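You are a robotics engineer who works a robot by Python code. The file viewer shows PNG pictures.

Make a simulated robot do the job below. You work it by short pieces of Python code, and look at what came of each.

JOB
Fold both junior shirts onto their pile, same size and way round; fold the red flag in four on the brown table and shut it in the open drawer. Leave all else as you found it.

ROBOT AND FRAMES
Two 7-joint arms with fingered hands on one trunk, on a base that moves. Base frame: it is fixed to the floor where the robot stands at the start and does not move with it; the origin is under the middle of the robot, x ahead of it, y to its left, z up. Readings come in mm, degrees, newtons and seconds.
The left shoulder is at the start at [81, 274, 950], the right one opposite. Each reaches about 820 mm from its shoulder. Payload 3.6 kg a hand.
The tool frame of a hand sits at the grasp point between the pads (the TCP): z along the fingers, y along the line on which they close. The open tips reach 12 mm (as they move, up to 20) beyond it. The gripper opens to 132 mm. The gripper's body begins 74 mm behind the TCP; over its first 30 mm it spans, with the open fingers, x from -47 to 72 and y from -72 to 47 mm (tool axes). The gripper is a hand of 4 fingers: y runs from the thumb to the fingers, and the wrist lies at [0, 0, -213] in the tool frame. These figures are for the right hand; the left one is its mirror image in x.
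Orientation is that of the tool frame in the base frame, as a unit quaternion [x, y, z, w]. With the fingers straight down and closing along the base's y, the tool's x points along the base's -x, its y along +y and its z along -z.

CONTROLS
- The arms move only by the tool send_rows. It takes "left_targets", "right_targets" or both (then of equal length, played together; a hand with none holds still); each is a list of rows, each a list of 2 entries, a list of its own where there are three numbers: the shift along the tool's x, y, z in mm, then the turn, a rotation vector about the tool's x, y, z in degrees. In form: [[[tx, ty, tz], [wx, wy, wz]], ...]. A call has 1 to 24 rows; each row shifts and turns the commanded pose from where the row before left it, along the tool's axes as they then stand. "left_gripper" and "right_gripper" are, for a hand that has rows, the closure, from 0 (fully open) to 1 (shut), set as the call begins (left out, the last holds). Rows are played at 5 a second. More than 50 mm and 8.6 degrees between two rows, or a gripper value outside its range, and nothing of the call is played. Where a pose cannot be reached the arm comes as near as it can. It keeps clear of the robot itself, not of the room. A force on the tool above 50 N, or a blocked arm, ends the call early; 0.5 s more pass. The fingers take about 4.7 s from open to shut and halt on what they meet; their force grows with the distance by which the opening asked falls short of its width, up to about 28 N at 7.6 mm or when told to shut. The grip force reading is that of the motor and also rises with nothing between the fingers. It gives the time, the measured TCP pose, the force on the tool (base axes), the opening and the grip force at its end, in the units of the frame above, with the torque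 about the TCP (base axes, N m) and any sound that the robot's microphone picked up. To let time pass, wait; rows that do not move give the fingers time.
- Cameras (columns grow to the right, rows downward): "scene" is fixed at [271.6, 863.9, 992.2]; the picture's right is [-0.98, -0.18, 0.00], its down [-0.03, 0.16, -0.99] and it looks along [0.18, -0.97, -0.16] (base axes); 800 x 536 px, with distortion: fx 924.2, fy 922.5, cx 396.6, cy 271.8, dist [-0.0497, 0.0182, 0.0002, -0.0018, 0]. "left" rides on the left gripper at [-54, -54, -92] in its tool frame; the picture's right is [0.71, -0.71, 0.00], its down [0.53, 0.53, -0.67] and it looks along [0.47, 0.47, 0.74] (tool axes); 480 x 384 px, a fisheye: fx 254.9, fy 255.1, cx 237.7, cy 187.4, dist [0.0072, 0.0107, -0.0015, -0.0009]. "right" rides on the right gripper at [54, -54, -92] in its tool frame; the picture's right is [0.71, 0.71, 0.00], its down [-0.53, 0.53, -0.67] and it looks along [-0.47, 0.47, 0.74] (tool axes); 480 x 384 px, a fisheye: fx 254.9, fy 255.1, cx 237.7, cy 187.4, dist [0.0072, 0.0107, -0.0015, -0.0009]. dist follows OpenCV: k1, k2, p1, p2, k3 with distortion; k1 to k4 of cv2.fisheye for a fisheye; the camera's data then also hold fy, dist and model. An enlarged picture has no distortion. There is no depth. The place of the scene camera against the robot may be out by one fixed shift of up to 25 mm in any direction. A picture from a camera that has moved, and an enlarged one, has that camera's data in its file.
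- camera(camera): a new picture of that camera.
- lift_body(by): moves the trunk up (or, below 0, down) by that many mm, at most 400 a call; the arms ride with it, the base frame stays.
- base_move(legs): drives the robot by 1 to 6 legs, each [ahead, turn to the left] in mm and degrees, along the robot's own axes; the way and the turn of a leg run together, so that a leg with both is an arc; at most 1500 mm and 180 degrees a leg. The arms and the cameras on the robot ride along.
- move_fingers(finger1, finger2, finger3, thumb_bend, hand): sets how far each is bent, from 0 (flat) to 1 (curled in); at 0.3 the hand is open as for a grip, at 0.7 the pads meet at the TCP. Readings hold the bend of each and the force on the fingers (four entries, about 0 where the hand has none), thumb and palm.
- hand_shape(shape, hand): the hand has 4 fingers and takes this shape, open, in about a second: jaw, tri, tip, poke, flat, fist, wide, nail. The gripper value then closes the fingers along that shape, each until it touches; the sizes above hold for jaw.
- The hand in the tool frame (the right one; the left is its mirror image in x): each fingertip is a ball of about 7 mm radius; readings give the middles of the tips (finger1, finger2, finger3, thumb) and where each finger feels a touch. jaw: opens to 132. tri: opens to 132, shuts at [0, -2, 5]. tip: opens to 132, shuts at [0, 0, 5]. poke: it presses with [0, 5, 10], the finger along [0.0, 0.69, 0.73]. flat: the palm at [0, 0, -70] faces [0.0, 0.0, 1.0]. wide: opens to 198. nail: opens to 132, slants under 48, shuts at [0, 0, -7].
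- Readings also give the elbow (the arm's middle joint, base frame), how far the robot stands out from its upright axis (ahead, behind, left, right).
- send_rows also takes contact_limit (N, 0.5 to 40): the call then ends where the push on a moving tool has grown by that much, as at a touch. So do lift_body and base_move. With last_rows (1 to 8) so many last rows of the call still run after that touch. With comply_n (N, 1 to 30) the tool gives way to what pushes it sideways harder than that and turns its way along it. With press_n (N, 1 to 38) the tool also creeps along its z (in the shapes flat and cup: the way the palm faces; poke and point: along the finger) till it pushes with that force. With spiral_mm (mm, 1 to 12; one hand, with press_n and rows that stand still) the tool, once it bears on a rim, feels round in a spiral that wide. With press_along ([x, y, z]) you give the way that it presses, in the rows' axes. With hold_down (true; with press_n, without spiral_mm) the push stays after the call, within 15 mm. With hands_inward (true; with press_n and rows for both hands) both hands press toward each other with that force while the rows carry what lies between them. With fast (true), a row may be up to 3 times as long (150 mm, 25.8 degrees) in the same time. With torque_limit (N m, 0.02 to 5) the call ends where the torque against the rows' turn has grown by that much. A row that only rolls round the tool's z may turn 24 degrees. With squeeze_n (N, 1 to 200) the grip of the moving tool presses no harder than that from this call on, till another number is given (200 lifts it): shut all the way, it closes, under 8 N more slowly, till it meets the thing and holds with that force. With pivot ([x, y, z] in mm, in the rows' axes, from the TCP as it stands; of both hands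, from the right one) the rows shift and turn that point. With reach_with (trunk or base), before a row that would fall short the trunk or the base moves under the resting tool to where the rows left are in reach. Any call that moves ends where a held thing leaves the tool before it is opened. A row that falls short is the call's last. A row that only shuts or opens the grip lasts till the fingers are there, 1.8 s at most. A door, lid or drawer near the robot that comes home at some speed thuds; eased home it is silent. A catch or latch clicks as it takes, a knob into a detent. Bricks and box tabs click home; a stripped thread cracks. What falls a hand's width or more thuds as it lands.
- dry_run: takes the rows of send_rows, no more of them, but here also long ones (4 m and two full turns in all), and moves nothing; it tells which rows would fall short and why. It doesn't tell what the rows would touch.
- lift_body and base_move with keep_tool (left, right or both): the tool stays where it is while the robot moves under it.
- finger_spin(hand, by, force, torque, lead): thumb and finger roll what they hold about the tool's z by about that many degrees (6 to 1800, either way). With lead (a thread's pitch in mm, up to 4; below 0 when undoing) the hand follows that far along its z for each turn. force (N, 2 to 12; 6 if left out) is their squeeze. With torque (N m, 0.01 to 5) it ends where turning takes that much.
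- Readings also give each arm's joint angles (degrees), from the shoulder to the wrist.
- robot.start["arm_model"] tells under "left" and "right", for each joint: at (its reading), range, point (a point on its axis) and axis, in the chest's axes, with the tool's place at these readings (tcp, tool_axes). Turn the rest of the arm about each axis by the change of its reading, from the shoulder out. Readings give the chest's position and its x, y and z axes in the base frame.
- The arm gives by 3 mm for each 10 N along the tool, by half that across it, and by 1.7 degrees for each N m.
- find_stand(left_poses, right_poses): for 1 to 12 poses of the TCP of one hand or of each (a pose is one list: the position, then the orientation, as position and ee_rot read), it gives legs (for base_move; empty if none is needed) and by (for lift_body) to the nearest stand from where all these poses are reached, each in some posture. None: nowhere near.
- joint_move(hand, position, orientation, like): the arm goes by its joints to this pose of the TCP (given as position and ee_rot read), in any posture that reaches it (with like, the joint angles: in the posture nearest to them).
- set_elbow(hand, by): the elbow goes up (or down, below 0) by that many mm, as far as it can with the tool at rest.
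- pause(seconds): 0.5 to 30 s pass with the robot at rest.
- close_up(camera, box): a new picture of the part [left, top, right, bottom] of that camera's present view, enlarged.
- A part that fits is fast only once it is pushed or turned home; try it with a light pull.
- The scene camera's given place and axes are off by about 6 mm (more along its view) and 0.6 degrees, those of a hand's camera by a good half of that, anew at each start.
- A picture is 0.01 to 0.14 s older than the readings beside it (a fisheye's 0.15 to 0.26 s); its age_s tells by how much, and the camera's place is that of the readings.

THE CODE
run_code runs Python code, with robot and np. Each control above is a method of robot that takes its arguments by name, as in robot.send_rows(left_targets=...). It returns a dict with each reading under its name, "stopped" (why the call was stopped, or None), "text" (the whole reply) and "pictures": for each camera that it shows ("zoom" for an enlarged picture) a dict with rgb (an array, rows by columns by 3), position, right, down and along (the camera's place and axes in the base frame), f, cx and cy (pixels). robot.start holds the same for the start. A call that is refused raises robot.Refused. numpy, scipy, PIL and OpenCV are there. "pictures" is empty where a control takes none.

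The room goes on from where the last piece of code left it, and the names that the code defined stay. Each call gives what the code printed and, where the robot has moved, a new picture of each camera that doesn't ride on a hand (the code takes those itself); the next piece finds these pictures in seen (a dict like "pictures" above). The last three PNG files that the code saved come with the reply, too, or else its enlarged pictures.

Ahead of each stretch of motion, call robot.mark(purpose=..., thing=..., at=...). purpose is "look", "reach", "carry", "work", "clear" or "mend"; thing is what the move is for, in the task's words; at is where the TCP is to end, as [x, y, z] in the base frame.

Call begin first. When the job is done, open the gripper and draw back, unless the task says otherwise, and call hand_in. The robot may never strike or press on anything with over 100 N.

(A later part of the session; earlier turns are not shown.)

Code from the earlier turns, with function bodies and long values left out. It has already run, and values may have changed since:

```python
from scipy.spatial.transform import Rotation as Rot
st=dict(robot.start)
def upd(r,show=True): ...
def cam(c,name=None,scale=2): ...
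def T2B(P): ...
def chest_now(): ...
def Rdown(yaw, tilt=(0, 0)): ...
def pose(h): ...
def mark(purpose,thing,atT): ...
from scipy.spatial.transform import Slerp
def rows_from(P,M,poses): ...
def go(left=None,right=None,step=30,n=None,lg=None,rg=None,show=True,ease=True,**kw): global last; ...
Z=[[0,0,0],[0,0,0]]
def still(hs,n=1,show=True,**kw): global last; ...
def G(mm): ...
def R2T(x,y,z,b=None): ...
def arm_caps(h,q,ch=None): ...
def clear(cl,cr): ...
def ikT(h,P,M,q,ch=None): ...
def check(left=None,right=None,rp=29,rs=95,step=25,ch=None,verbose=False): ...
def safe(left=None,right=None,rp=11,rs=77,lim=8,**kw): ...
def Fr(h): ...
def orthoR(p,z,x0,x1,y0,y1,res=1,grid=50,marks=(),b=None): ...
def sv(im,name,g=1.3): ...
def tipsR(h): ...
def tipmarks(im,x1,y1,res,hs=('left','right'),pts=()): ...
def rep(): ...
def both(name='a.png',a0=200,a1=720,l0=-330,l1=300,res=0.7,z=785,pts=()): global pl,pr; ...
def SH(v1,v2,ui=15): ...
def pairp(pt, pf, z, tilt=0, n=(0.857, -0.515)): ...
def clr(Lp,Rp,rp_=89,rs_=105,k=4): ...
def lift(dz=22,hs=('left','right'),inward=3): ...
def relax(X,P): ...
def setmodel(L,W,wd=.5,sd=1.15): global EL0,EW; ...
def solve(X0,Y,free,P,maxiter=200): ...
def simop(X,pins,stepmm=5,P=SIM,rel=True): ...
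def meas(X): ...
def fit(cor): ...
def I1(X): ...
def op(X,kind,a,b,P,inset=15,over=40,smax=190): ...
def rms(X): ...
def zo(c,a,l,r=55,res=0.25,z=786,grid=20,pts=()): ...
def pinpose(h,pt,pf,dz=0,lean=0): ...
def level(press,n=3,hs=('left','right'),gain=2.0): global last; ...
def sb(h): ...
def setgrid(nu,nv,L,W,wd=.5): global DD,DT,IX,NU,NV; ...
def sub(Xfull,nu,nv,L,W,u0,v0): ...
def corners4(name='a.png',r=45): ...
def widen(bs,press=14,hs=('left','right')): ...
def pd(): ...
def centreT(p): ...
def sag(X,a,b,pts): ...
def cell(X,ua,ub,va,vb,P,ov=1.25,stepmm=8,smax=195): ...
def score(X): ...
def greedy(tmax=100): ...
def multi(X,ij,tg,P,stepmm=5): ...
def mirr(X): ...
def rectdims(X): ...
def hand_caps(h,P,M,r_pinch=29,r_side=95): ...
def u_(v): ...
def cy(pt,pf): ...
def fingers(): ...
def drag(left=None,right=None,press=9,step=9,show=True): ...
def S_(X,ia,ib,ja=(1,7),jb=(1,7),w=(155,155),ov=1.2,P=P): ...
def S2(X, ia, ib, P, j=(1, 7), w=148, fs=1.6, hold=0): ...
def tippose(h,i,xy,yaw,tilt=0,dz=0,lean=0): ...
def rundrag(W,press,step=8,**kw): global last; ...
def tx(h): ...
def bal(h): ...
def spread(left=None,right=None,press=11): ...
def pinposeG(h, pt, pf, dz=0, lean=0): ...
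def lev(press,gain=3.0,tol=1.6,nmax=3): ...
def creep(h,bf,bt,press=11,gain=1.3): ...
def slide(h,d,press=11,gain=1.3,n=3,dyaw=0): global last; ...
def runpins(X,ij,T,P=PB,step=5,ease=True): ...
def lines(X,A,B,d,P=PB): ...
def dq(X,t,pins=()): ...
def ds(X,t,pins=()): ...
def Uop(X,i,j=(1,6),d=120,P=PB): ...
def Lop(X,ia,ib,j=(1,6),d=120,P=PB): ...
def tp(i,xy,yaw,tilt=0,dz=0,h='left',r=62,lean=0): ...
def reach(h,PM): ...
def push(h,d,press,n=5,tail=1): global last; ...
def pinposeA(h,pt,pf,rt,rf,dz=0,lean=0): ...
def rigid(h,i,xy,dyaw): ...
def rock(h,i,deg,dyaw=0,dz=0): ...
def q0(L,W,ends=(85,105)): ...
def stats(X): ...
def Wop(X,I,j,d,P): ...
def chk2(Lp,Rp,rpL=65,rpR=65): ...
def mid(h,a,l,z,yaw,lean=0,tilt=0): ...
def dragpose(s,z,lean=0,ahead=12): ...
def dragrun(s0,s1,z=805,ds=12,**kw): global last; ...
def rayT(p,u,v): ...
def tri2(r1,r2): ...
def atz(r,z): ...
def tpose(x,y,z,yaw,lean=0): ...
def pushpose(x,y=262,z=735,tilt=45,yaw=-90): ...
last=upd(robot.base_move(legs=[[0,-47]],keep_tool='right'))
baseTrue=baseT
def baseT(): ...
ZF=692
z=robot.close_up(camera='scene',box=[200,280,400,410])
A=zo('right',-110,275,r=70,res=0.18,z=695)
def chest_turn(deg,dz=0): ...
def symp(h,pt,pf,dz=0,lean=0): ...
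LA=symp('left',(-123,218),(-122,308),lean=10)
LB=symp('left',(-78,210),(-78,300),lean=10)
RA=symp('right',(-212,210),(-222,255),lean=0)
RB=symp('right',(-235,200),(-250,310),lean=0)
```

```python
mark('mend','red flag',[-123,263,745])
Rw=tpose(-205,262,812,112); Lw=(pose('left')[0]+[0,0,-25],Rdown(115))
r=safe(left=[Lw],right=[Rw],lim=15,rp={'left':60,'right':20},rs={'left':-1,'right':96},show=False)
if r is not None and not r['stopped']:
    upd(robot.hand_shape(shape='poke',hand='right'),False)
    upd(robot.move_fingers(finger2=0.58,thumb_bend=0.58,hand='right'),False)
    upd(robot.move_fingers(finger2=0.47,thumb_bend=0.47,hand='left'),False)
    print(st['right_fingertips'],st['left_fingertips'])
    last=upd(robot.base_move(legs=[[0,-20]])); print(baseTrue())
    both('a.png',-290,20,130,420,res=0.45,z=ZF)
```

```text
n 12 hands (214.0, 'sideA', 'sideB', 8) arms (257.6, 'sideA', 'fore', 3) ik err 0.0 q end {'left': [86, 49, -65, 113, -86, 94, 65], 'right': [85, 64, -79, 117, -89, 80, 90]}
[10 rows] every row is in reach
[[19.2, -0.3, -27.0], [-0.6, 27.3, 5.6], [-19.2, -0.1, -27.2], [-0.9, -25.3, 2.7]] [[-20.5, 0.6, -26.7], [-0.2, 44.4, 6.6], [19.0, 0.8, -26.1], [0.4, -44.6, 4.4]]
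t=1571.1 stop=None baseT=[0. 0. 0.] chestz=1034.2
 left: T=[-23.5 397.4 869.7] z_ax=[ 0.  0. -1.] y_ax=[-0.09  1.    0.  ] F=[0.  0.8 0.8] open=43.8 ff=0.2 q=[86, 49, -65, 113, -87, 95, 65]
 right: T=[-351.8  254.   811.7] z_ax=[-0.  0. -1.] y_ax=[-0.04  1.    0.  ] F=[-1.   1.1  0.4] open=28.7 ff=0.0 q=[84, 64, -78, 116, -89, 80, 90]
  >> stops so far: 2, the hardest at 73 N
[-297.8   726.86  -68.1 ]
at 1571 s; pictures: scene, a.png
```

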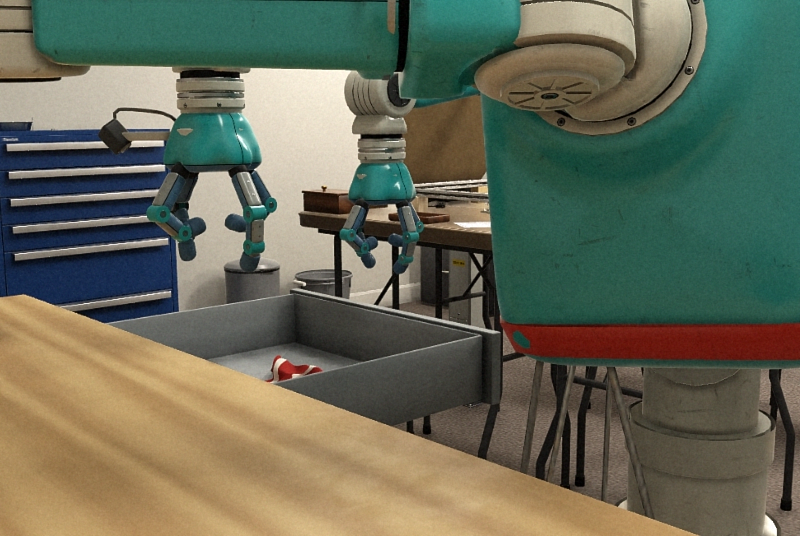

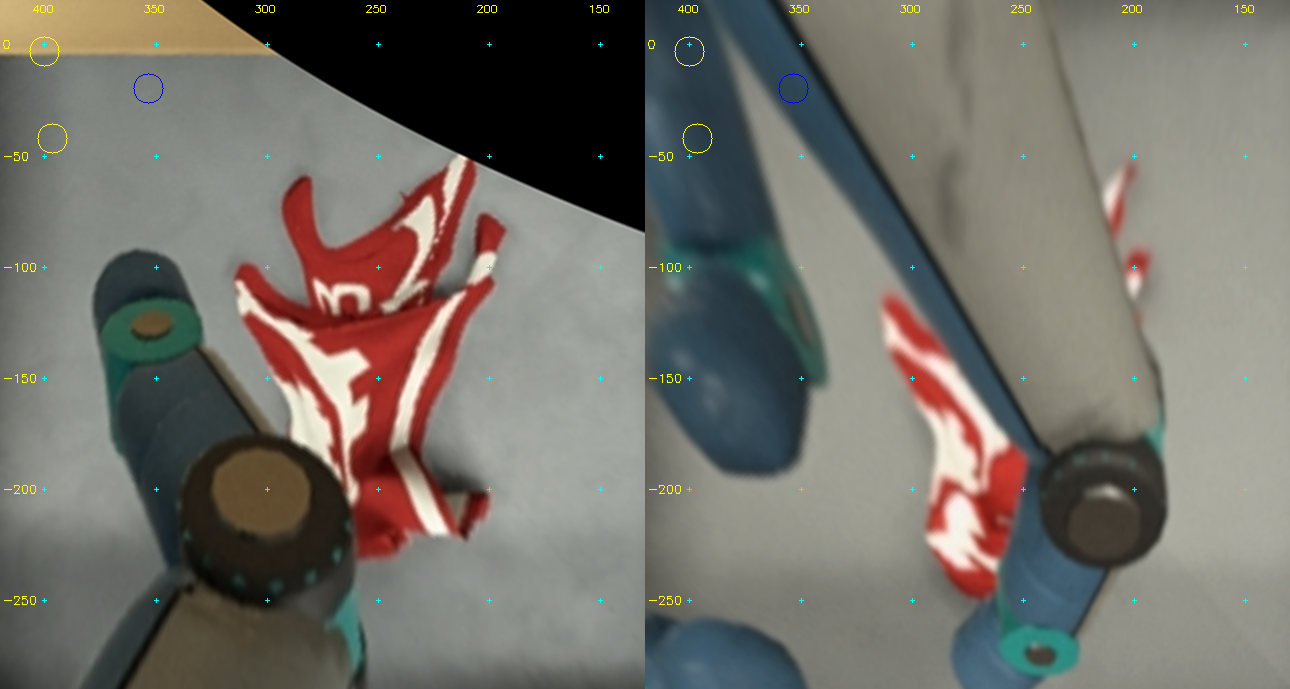

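```python
LA=pinpose('left',(-120,212),(-121,301),dz=38,lean=-6)
Lm=(np.array([-105,290,815.]),Rdown(92)@Rot.from_euler('y',-4,degrees=True).as_matrix())
r=safe(left=[Lm,LA],lim=15,**fingers())
pl=cam('left'); sv(tipmarks(orthoR(pl,695,-270,-20,150,380,res=0.3,grid=20),-20,380,0.3),'a.png',1.2); print(tipsR('left'))
```

```text
n 8 hands (97.7, 'palm', 'sideB', 7) arms (112.5, 'fore', 'palm', 7) ik err 0.0 q end {'left': [87, 10, -78, 60, -99, 86, 46], 'right': [84, 64, -78, 116, -89, 80, 90]}
[6 rows] every row is in reach
t=1573.2 stop=None baseT=[0. 0. 0.] chestz=1034.2
 left: T=[-120.5  257.1  738.6] z_ax=[ 0.11  0.03 -0.99] y_ax=[-0.01  1.    0.02] F=[-0.1  1.2  1.4] open=43.8 ff=0.1 q=[88, 11, -78, 60, -99, 87, 46]
 right: T=[-352.1  254.4  811.9] z_ax=[-0.  0. -1.] y_ax=[-0.04  1.    0.  ] F=[-0.8  1.   0.4] open=28.7 ff=0.0 q=[84, 64, -78, 116, -89, 80, 90]
  >> stops so far: 2, the hardest at 73 N
[[-103.   257.2  767.3]
 [-120.2  301.6  733.2]
 [-142.2  257.   762.5]
 [-119.8  212.6  733.1]]
at 1573 s; pictures: scene, a.png
```

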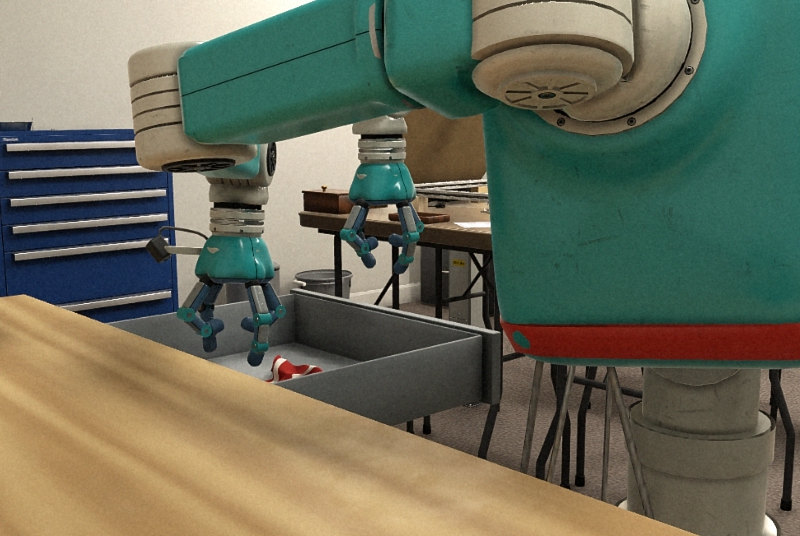

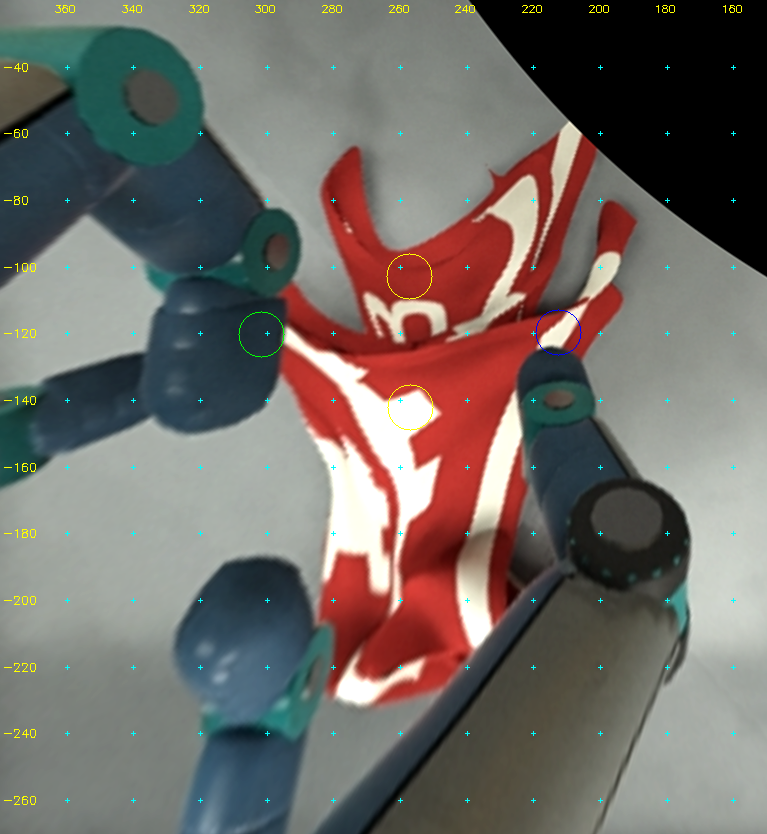

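```python
ZF=684; TZ={'left':687.0,'right':688.8}
sv(tipmarks(orthoR(pl,686,-270,-20,150,380,res=0.3,grid=20),-20,380,0.3),'a.png',1.2)
```

```text
at 1573 s; pictures: a.png
```

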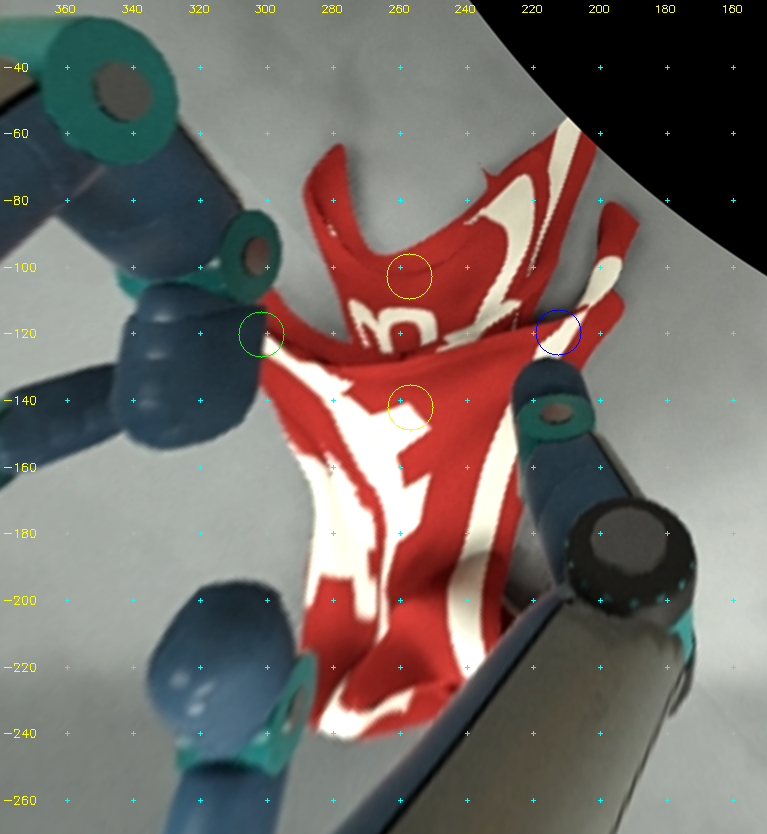

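```python
LA=pinpose('left',(-124,209),(-124,298),dz=16,lean=-6)
go(left=[LA],step=12,show=False); print(last['stopped'],Fr('left'))
still(['left'],6,show=False,press_n=12)
print(sb('left'),st['left_finger forces'],tipsR('left'))
pl=cam('left'); sv(tipmarks(orthoR(pl,tipsR('left')[3][2]-4,-270,-20,150,380,res=0.3,grid=20),-20,380,0.3),'a.png',1.2)
```

```text
None [-0.   1.   1.4]
left N7.2 f-1.4 t8.6 gap 88 bend [0.76, 0.47, 0.77, 0.47] [0.0, 0.0, 0.0, 0.0, 0.1, 0.0] [[-106.   253.2  720.9]
 [-123.   297.6  686.5]
 [-145.3  253.2  716.2]
 [-122.5  209.1  686.5]]
at 1576 s; pictures: scene, a.png
```

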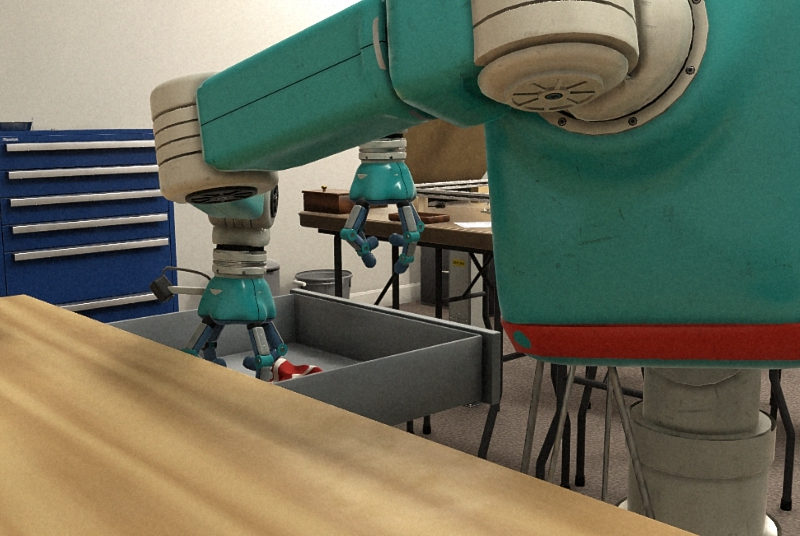

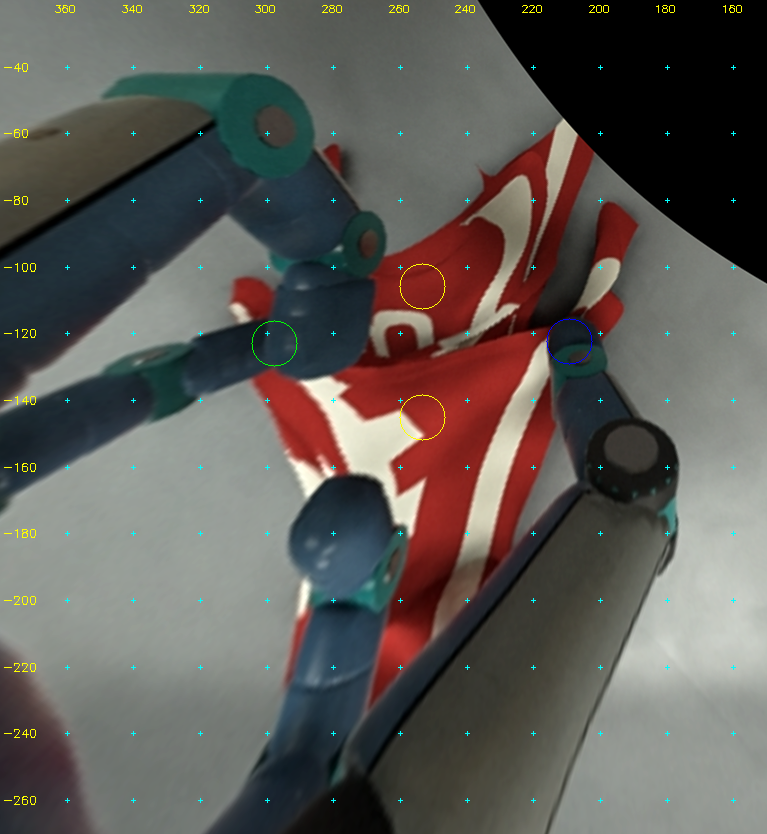

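```python
last=upd(robot.send_rows(left_targets=[[[0,0,0],[2.0,0,0]],Z,Z],press_n=12),False); print(sb('left'),st['left_finger forces'])
if bal('left')['finger']<3:
    last=upd(robot.send_rows(left_targets=[[[0,0,0],[1.5,0,0]],Z,Z],press_n=12),False); print(sb('left'),st['left_finger forces'])
def push1(h,d,press,n=5,dx=0,dyaw=0):
    global last
    P,M=pose(h); v=M.T@np.array([d[0],d[1],0.])/n; w=M.T@np.array([0,0,dyaw/n])
    last=upd(robot.send_rows(**{h+'_targets':[[v.tolist(),(w+[dx if i==0 else 0,0,0]).tolist()] for i in range(n)]+[Z]},press_n=press),False)
    print(last['stopped'],sb(h),tipsR(h)[[1,3]].tolist(),Fr(h),st[h+'_finger forces'])
mark('mend','red flag',[-80,250,692])
push1('left',(26,-3),12,n=5)
both('a.png',-290,20,130,420,res=0.45,z=ZF)
```

```text
left N3.9 f1.3 t2.6 gap 90 bend [0.76, 0.47, 0.77, 0.47] [0.1, 0.0, 0.0, 0.1, 0.0, 0.0]
left N12.6 f10.3 t2.3 gap 91 bend [0.76, 0.47, 0.77, 0.47] [0.1, 0.1, 0.0, 0.1, 0.0, 0.0]
None left N10.6 f8.2 t2.4 gap 88 bend [0.76, 0.47, 0.77, 0.47] [[-97.5, 293.7, 687.2], [-98.1, 205.7, 687.2]] [-1.6  1.2 10.6] [0.0, 0.0, 0.0, 0.0, 0.0, 0.0]
at 1583 s; pictures: scene, a.png
```

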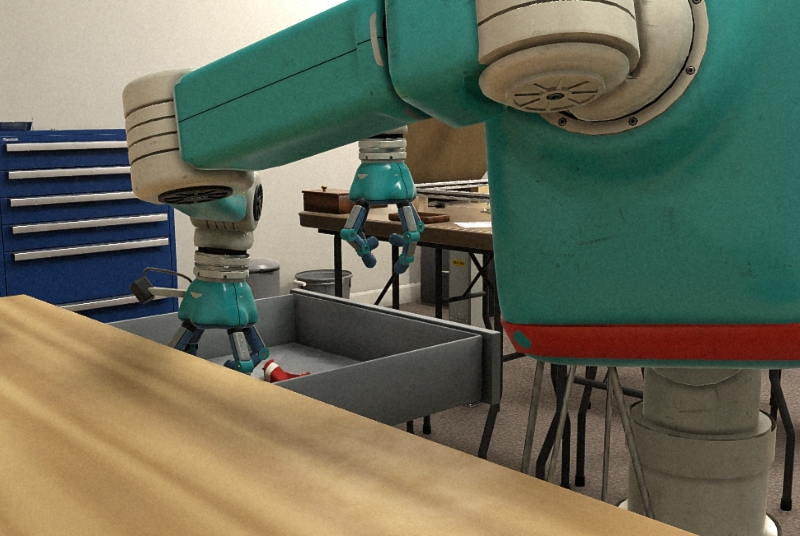

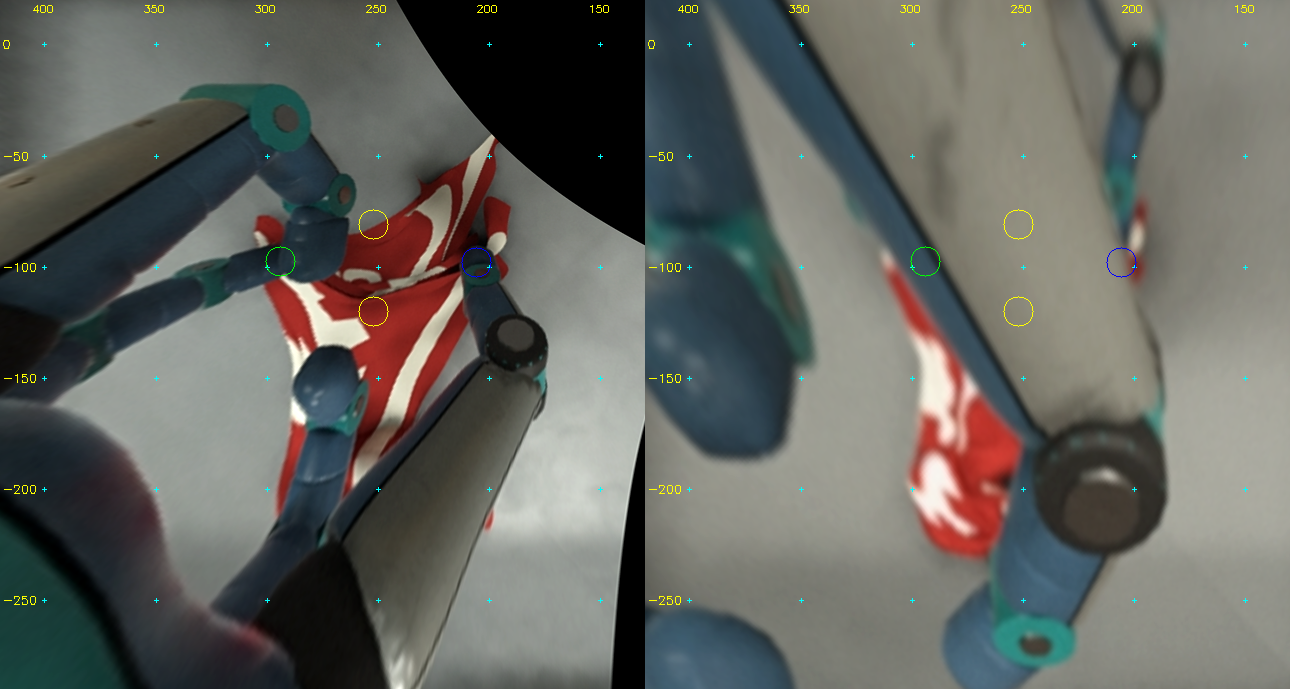

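```python
def relean(h,deg):
    P,M=pose(h); T=np.array(st[h+'_fingertips']); m=(T[1]+T[3])/2; ax=M@(T[1]-T[3]); ax/=np.linalg.norm(ax)
    M2=Rot.from_rotvec(ax*np.radians(deg)).as_matrix()@M; return (P+M@m-M2@m,M2)
Lr=relean('left',8); print(Lr[1][:,2]); Lr=(Lr[0]+[0,0,-1],Lr[1])
RA=pinpose('right',(-212,212),(-216,264),dz=48,lean=-10); print(RA[1][:,2])
Rm=(np.array([-270,245,790.]),Rdown(93)@Rot.from_euler('y',-6,degrees=True).as_matrix())
check(left=[Lr],right=[Rm,RA],verbose=True,**fingers())
RD=pinpose('right',(-212,212),(-216,264),dz=0,lean=-10); print(clr(Lr,RD,{'left':45,'right':27},-1))
```

```text
[-0.03 -0.02 -1.  ]
[ 0.17  0.05 -0.98]
n 7 hands (9.4, 'palm', 'sideB', 6) arms (57.5, 'fore', 'palm', 6) ik err 0.0 q end {'left': [80, 15, -78, 60, -100, 76, 39], 'right': [80, 42, -79, 92, -93, 69, 83]}
[108, 91, 72, 52, 33, 18, 9] [0.0, 0.0, 0.0, 0.0, 0.0, 0.0, 0.0]
[(('sideA', 'sideB'), -0.8), (('palm', 'sideB'), 23.8), (('palm', 'palm'), 32.7), (('sideA', 'palm'), 35.3)]
at 1583 s; pictures: none, as the robot has not moved
```

```python
Lr=relean('left',10); Lr=(Lr[0]+[0,0,-1],Lr[1])
RA=pinpose('right',(-216,214),(-219,266),dz=45,lean=-18)
RD=pinpose('right',(-212,212),(-216,264),dz=0,lean=-18); print(clr(Lr,RD,{'left':45,'right':27},-1))
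Rm=(np.array([-280,245,790.]),Rdown(93)@Rot.from_euler('y',-12,degrees=True).as_matrix())
for nm,a,b,r_ in hand_caps('right',RD[0],RD[1],27,-1):
    if nm in('cam','palm','sideA','sideB'): print(nm,a.round(),b.round(),r_)
r=safe(left=[Lr],right=[Rm,RA],lim=10,**fingers())
both('a.png',-290,20,130,420,res=0.45,z=ZF)
sv(zo('right',-205,250,r=70,res=0.18,z=692),'b.png',1.2)
```

```text
[(('sideA', 'sideB'), 8.9), (('palm', 'sideB'), 31.5), (('sideA', 'palm'), 46.4), (('palm', 'palm'), 51.1)]
sideA [-272.  229.  758.] [-284.  229.  718.] 11
sideA [-284.  229.  718.] [-258.  232.  699.] 9.5
sideA [-258.  232.  699.] [-242.  233.  712.] 9.5
sideB [-209.  234.  778.] [-176.  238.  753.] 11
sideB [-176.  238.  753.] [-186.  238.  723.] 9.5
sideB [-186.  238.  723.] [-206.  236.  724.] 9.5
palm [-248.  230.  792.] [-249.  229.  797.] 54
cam [-297.  166.  764.] [-304.  163.  780.] 25
n 6 hands (25.0, 'palm', 'sideB', 5) arms (81.5, 'fore', 'sideB', 3) ik err 0.0 q end {'left': [80, 16, -77, 61, -99, 76, 38], 'right': [75, 47, -77, 97, -95, 61, 83]}
[4 rows] every row is in reach
t=1585.1 stop=None baseT=[0. 0. 0.] chestz=1034.5
 left: T=[-96.4 250.2 691.6] z_ax=[-0.07 -0.02 -1.  ] y_ax=[ 0.    1.   -0.02] F=[-0.5  1.5 11.7] open=43.8 ff=0.0 q=[80, 16, -77, 61, -98, 76, 38]
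 right: T=[-219.5  239.   736.5] z_ax=[ 0.3   0.06 -0.95] y_ax=[-0.07  1.    0.04] F=[-1.1  0.8  0.4] open=28.7 ff=0.0 q=[75, 46, -77, 98, -96, 62, 84]
  >> stops so far: 2, the hardest at 73 N
at 1585 s; pictures: scene, a.png, b.png
```

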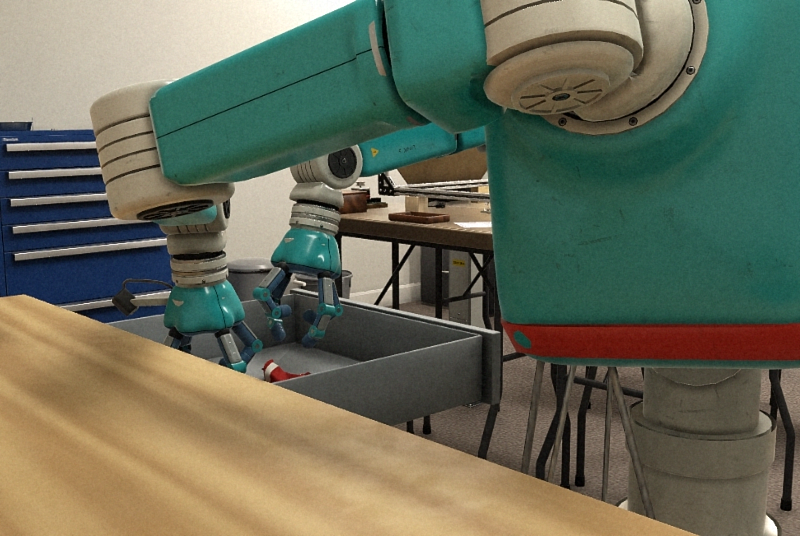

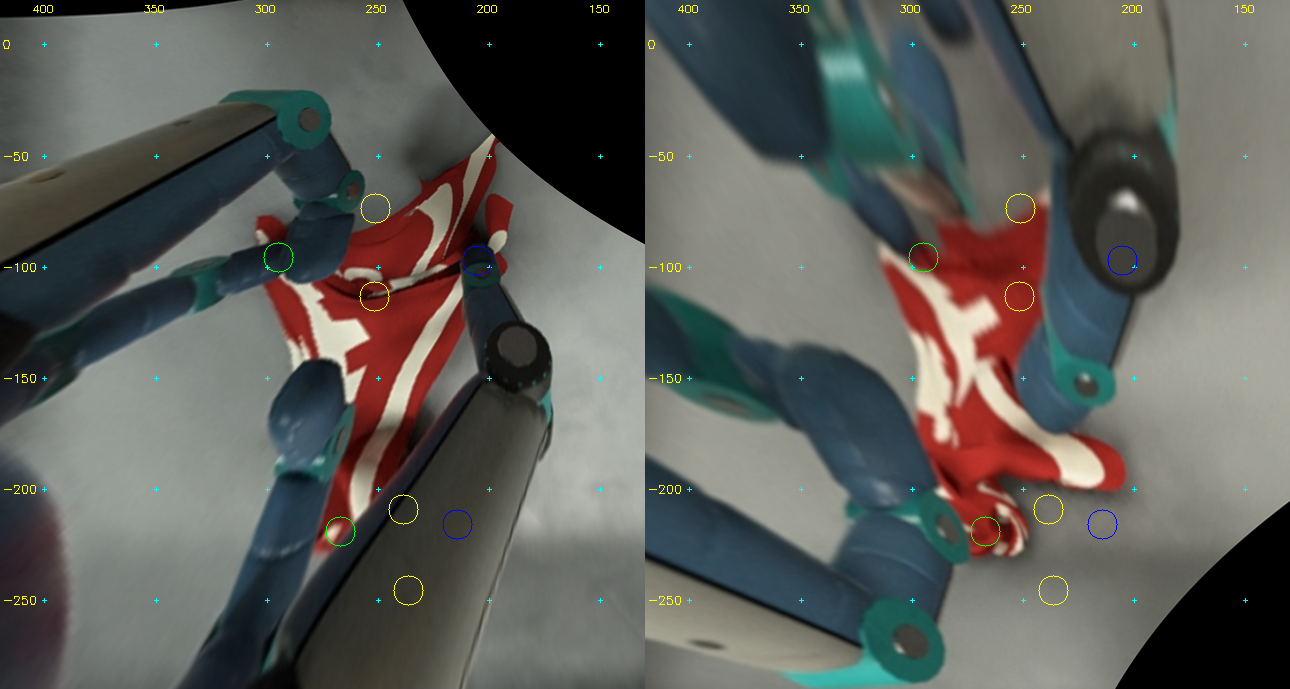

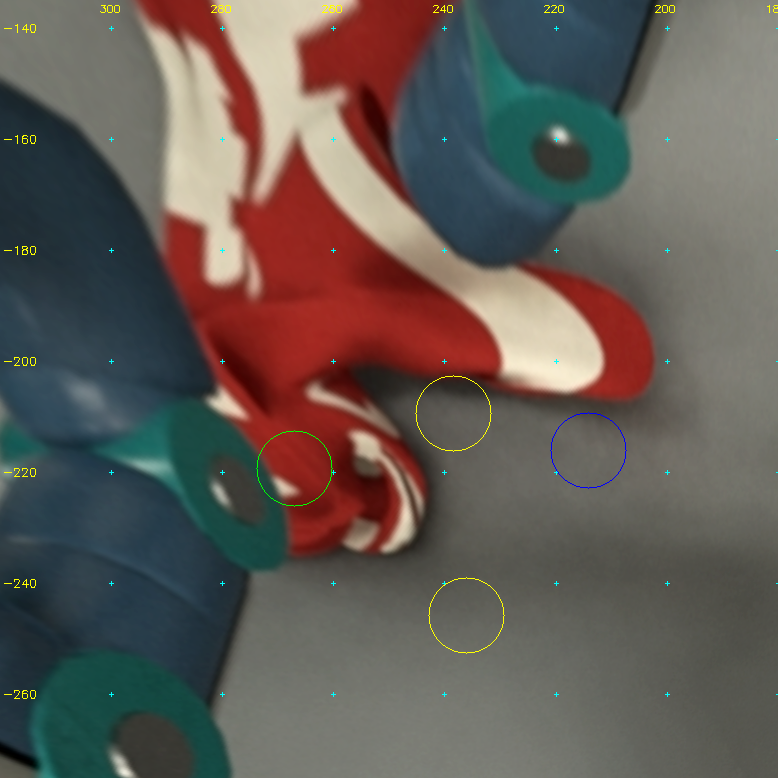

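```python
def room(h,Pp,rp_):
    # least gap of the hand to the drawer's walls and the table's edge
    worst=(1e9,)
    boxes={'front':([-358,68,660],[-316,453,762]),'far':([-340,88,660],[8,98,759]),'near':([-340,432,660],[8,442,759]),'table':([8,-10,757],[600,1365,783])}
    for nm,a,b,r_ in hand_caps(h,Pp[0],Pp[1],rp_,-1):
        for t in np.linspace(0,1,5):
            p=a+(b-a)*t
            for k,(lo,hi) in boxes.items():
                d=np.linalg.norm(np.maximum(0,np.maximum(np.array(lo)-p,p-np.array(hi))))-r_
                if d<worst[0]: worst=(round(d,1),nm,k)
    return worst
for ln in (-14,-18,-22):
    RD=pinpose('right',(-196,215),(-223,259),dz=0,lean=ln); print(ln,clr(pose('left'),RD,{'left':45,'right':27},-1,2),room('right',RD,27),min(a[2]-r_ for nm,a,b,r_ in hand_caps('right',RD[0],RD[1],27,-1) if nm[:4]=='side').round())
print(room('left',pose('left'),45))
```

```text
-14 [(('sideA', 'sideB'), 2.1), (('palm', 'sideB'), 29.8)] (np.float64(16.4), 'cam', 'far') 693.0
-18 [(('sideA', 'sideB'), 6.2), (('palm', 'sideB'), 31.7)] (np.float64(11.4), 'cam', 'far') 690.0
-22 [(('sideA', 'sideB'), 10.7), (('palm', 'sideB'), 34.2)] (np.float64(6.0), 'cam', 'far') 687.0
(np.float64(12.5), 'cam', 'table')
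at 1585 s; pictures: none, as the robot has not moved
```

```python
R1=pinpose('right',(-197,215),(-223,259),dz=32,lean=-20); R2=pinpose('right',(-196,215),(-223,259),dz=8,lean=-20)
r=safe(right=[R1,R2],lim=6,step=12,show=False,contact_limit=8,**fingers()); print(last['stopped'],Fr('right'),Fr('left'))
if r is not None and not r['stopped']:
    P,M=pose('right'); still(['right'],6,show=False,press_n=12,press_along=(M.T@np.array([0,0,-1.])).tolist())
print(sb('right'),st['right_finger forces'],tipsR('right'),Fr('left'))
both('a.png',-290,20,130,420,res=0.45,z=ZF)
sv(zo('right',-205,250,r=70,res=0.18,z=686),'b.png',1.2)
```

```text
n 6 hands (11.4, 'sideA', 'sideB', 5) arms (83.8, 'fore', 'palm', 2) ik err 0.0 q end {'left': [80, 16, -77, 61, -98, 76, 38], 'right': [72, 40, -75, 82, -86, 65, 42]}
[5 rows] every row is in reach
None [-1.   0.8  0.3] [-0.2  1.5 11.5]
right N12.4 f6.7 t5.7 gap 53 bend [0.77, 0.58, 0.77, 0.57] [0.0, 0.1, 0.0, 0.0, 1.9, 0.1] [[-232.6  219.2  711.6]
 [-224.3  259.6  690.9]
 [-202.1  238.1  725.4]
 [-196.3  214.8  689.2]] [ 0.9  1.7 11.6]
at 1591 s; pictures: scene, a.png, b.png
```

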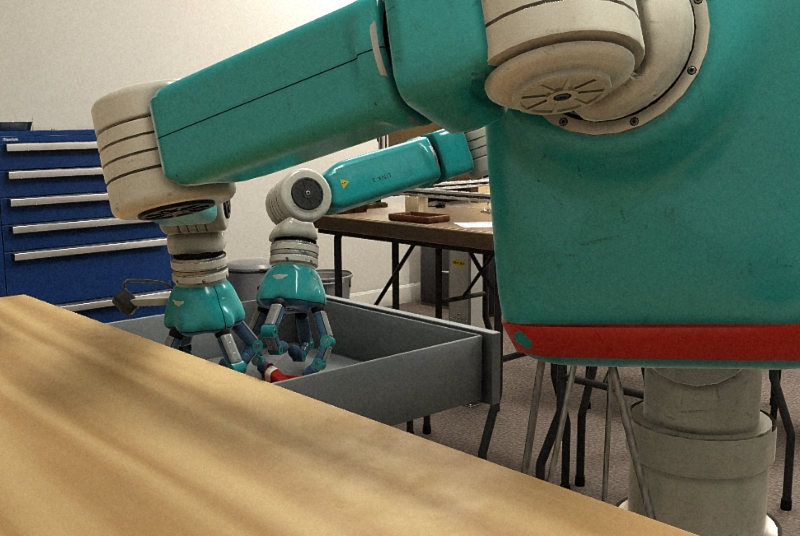

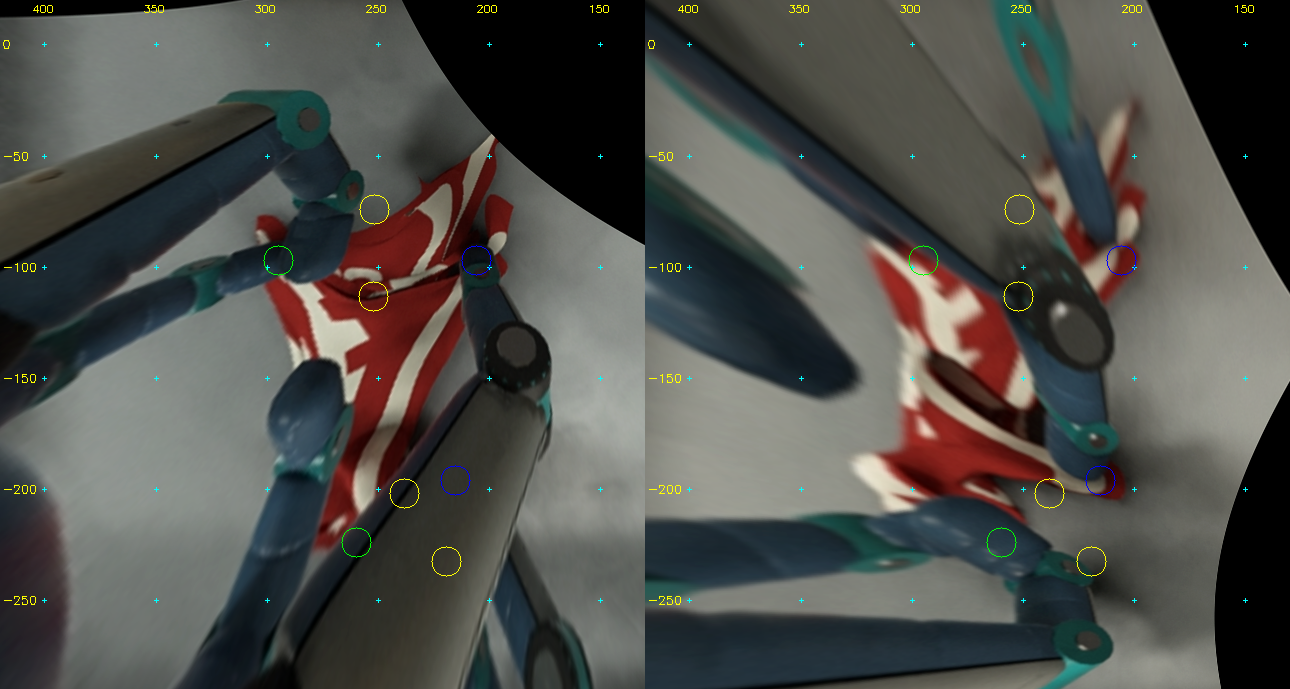

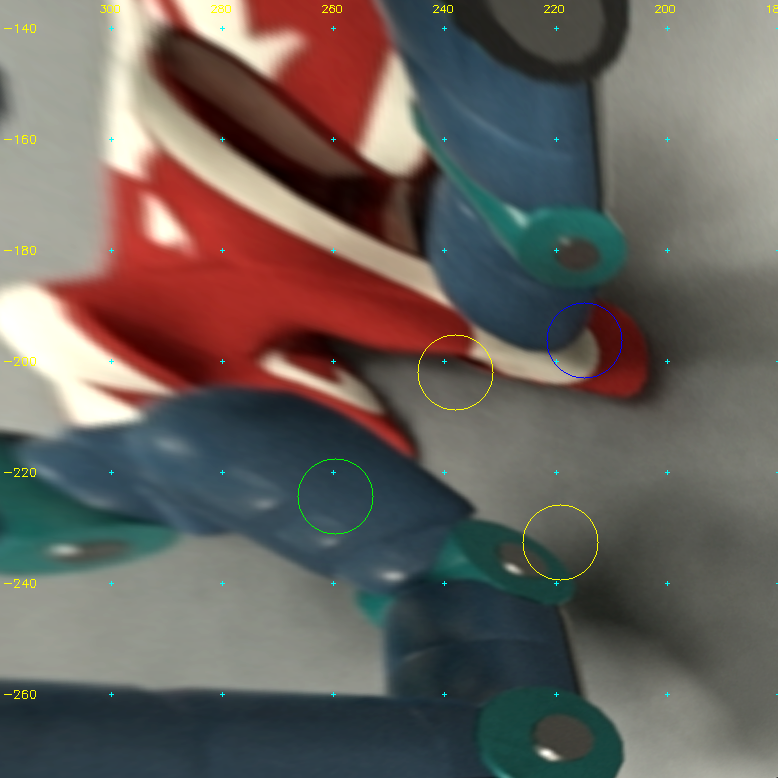

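```python
def pinmove(h,pt,pf,lean,press,n=4,dx=0,lim=4):
    global last
    P0,M0=pose(h); T=np.array(st[h+'_fingertips']); Wt=P0+M0@T[3]; Wf=P0+M0@T[1]
    P1,M1=pinpose(h,pt,pf,dz=(Wt[2]+Wf[2])/2-TZ[h],lean=lean)
    tilt=np.arctan2(Wf[2]-Wt[2],np.linalg.norm((Wf-Wt)[:2])); m=(T[1]+T[3])/2; c=P1+M1@m
    d=np.r_[np.array(pf,float)-pt,0]; d/=np.linalg.norm(d); M1=Rot.from_rotvec(np.cross(d,[0,0,1])*(tilt-np.radians(dx))).as_matrix()@M1; P1=c-M1@m
    o='left' if h=='right' else 'right'; f=fingers(); Lp,Rp=((P1,M1),pose(o)) if h=='left' else (pose(o),(P1,M1))
    cl=clr(Lp,Rp,f['rp'],-1,1)[0][1]; rm=room(h,(P1,M1),f['rp'][h])
    if min(cl,rm[0])<lim: print('NOT RUN',cl,rm); return False
    sl=Slerp([0,1],Rot.from_matrix([M0,M1])); c0=P0+M0@m; W=[]
    for t in np.arange(1,n+1)/n:
        M=sl(t).as_matrix(); W.append((c0+(c-c0)*t-M@m,M))
    last=upd(robot.send_rows(**{h+'_targets':rows_from(P0,M0,W)+[Z]},press_n=press,press_along=(sl(0.5).as_matrix().T@np.array([0,0,-1.])).tolist()),False)
    print(last['stopped'],'gaps',cl,rm,sb(h),tipsR(h)[[3,1]].tolist(),Fr(h),Fr(o),st[h+'_finger forces']); return not last['stopped']
def spreadf(h,**kw):
    global last
    last=upd(robot.move_fingers(hand=h,**kw),False); o='left' if h=='right' else 'right'
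    print(last['stopped'],sb(h),tipsR(h)[[3,1]].tolist(),Fr(h),Fr(o),st[h+'_finger forces']); return not last['stopped']
mark('mend','red flag',[-240,255,694])
if pinmove('right',(-213,215),(-238,262),-10,14):
    spreadf('right',finger2=0.53) and spreadf('right',finger2=0.48)
both('a.png',-290,20,130,420,res=0.45,z=ZF)
```

```text
None gaps 10.2 (np.float64(24.3), 'cam', 'far') right N12.6 f8.0 t4.6 gap 43 bend [0.77, 0.62, 0.77, 0.58] [[-212.2, 217.9, 691.8], [-232.0, 256.1, 689.9]] [ 1.4  1.7 12.6] [ 0.3  1.5 11.3] [0.1, 0.1, 0.1, 0.1, 0.0, 0.0]
None right N11.7 f7.5 t4.2 gap 50 bend [0.77, 0.59, 0.77, 0.55] [[-213.1, 214.7, 691.5], [-235.9, 259.7, 690.9]] [ 1.1  0.2 11.7] [ 0.4  1.6 11.4] [0.0, 0.0, 0.0, 0.0, 0.0, 0.0]
None right N12.8 f9.6 t3.2 gap 55 bend [0.77, 0.54, 0.77, 0.59] [[-213.1, 215.8, 690.9], [-238.6, 265.1, 690.3]] [ 0.8 -1.  12.8] [ 0.5  1.6 11.5] [0.1, 0.1, 0.0, 0.1, 0.0, 0.0]
at 1595 s; pictures: scene, a.png
```

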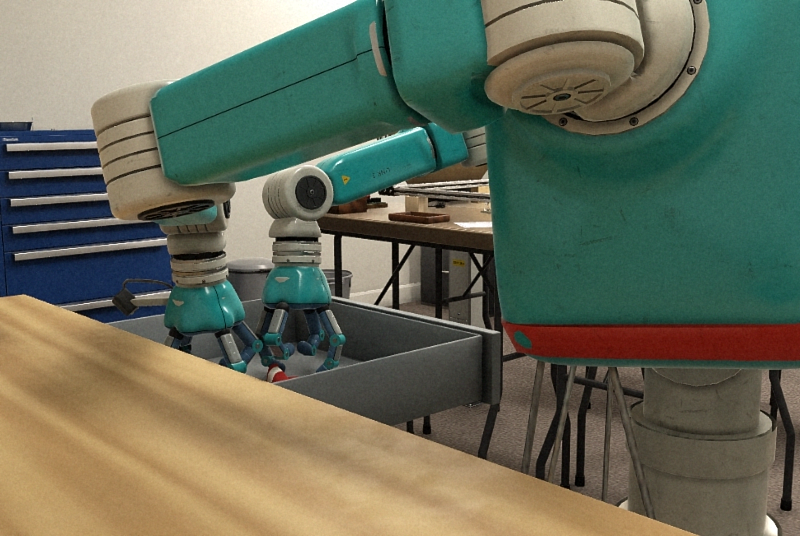

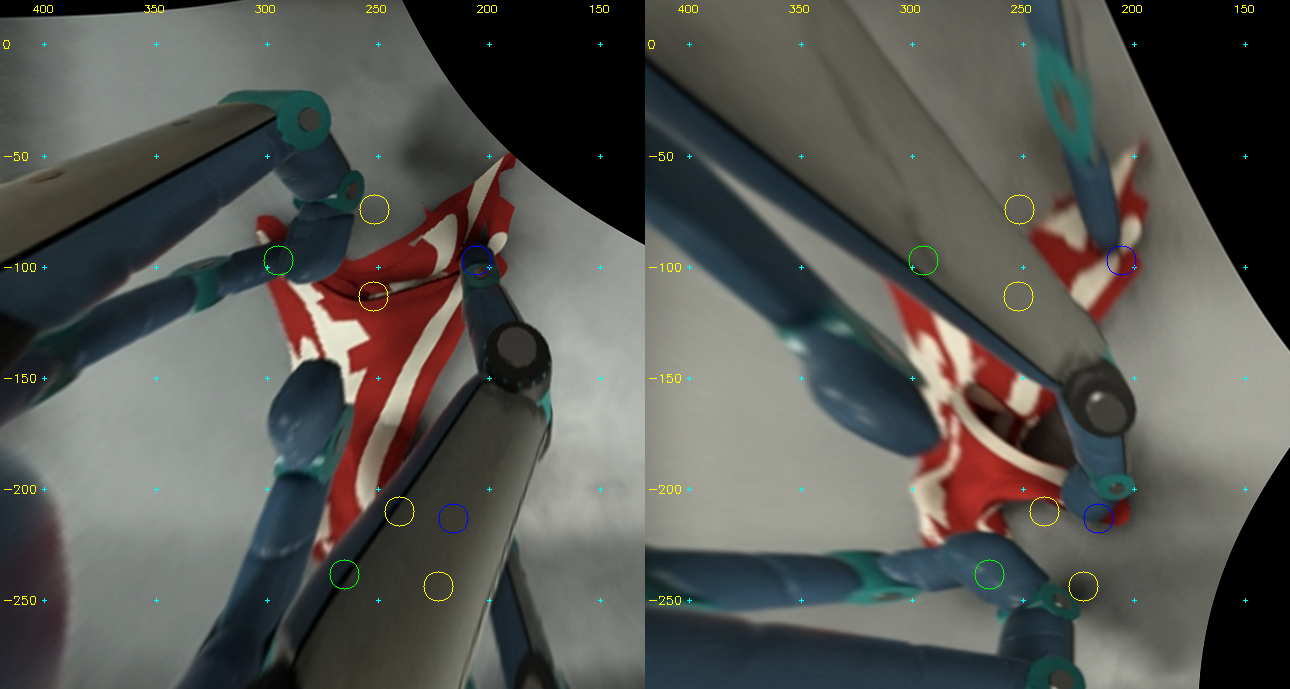

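```python
ok_=pinmove('right',(-228,214),(-246,266),-4,12,dx=-1.0)
if ok_:
    for kw in (dict(finger2=0.44),dict(finger2=0.40,thumb_bend=0.54)):
        if not spreadf('right',**kw): break
both('a.png',-290,20,130,420,res=0.45,z=ZF)
sv(zo('right',-215,255,r=75,res=0.2,z=686),'b.png',1.2)
```

```text
None gaps 11.7 (np.float64(13.9), 'sideA', 'front') right N11.7 f6.6 t5.1 gap 62 bend [0.77, 0.51, 0.77, 0.58] [[-226.1, 212.6, 690.5], [-246.7, 271.6, 690.7]] [ 1.6  0.1 11.7] [ 0.4  1.6 11.2] [0.1, 0.0, 0.0, 0.1, 0.1, 0.0]
None right N11.6 f4.9 t6.7 gap 69 bend [0.77, 0.46, 0.77, 0.58] [[-227.1, 212.5, 690.0], [-250.1, 278.0, 690.6]] [ 1.  -0.6 11.6] [ 0.5  1.6 11.4] [0.0, 0.0, 0.0, 0.0, 0.0, 0.1]
None right N12.7 f3.7 t9.0 gap 79 bend [0.77, 0.41, 0.77, 0.56] [[-227.0, 212.3, 689.2], [-252.9, 286.9, 690.1]] [-0.2  0.8 12.7] [ 0.6  1.5 11. ] [0.0, 0.1, 0.0, 0.0, 0.0, 0.0]
at 1600 s; pictures: scene, a.png, b.png
```

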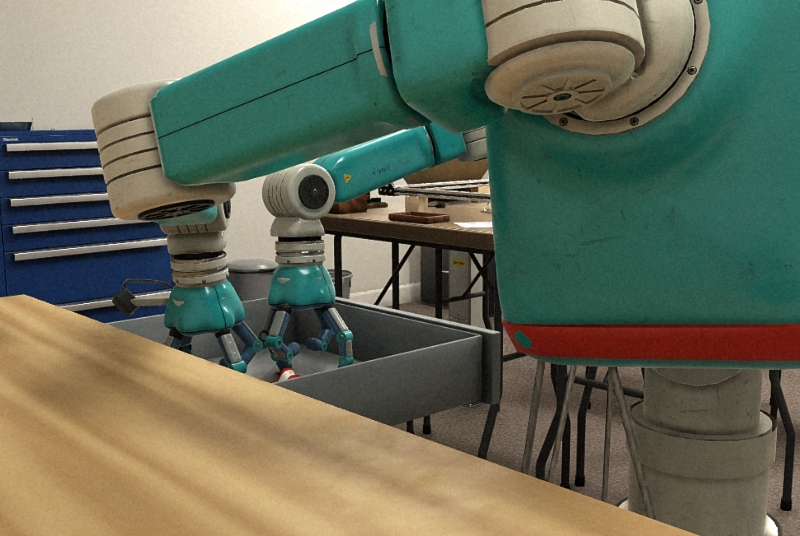

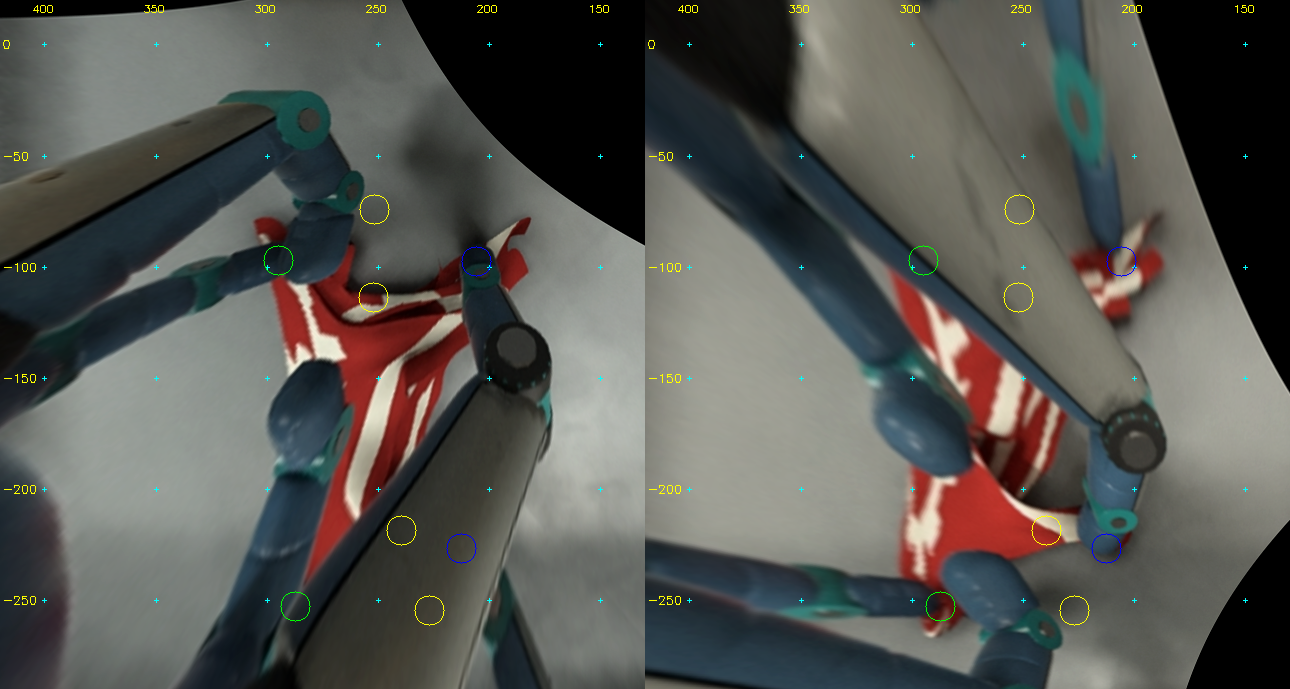

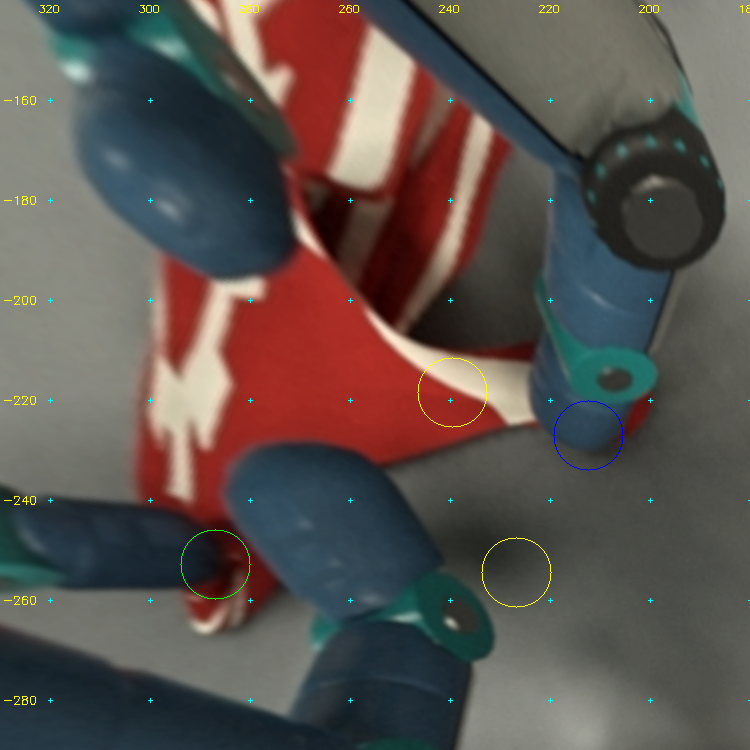

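```python
ok_=pinmove('right',(-241,212),(-249,290),6,13,dx=0.6)
if ok_:
    for kw in (dict(thumb_bend=0.50),dict(finger2=0.36,thumb_bend=0.46)):
        if not spreadf('right',**kw): break
both('a.png',-290,20,130,420,res=0.45,z=ZF)
sv(zo('right',-215,255,r=75,res=0.2,z=686),'b.png',1.2)
```

```text
None gaps 13.2 (np.float64(10.2), 'sideA', 'front') right N19.1 f-1.2 t20.3 gap 92 bend [0.77, 0.4, 0.77, 0.54] [[-239.6, 202.0, 688.8], [-248.6, 293.2, 691.7]] [-0.8  4.8 19.1] [ 0.7  1.3 10.6] [0.1, 0.1, 0.0, 0.1, 6.1, 0.0]
None right N13.3 f-0.8 t14.1 gap 117 bend [0.77, 0.4, 0.77, 0.41] [[-237.4, 175.5, 688.6], [-249.3, 291.6, 688.1]] [-1.1  3.3 13.3] [ 0.6  1.6 10.7] [0.1, 0.0, 0.0, 0.0, 0.0, 0.0]
None right N15.6 f-2.1 t17.7 gap 106 bend [0.77, 0.36, 0.77, 0.47] [[-239.3, 188.7, 687.5], [-250.0, 294.7, 689.4]] [-0.7 -1.8 15.6] [ 0.5  1.6 11. ] [0.0, 0.0, 0.1, 0.0, 2.6, 0.1]
at 1606 s; pictures: scene, a.png, b.png
```

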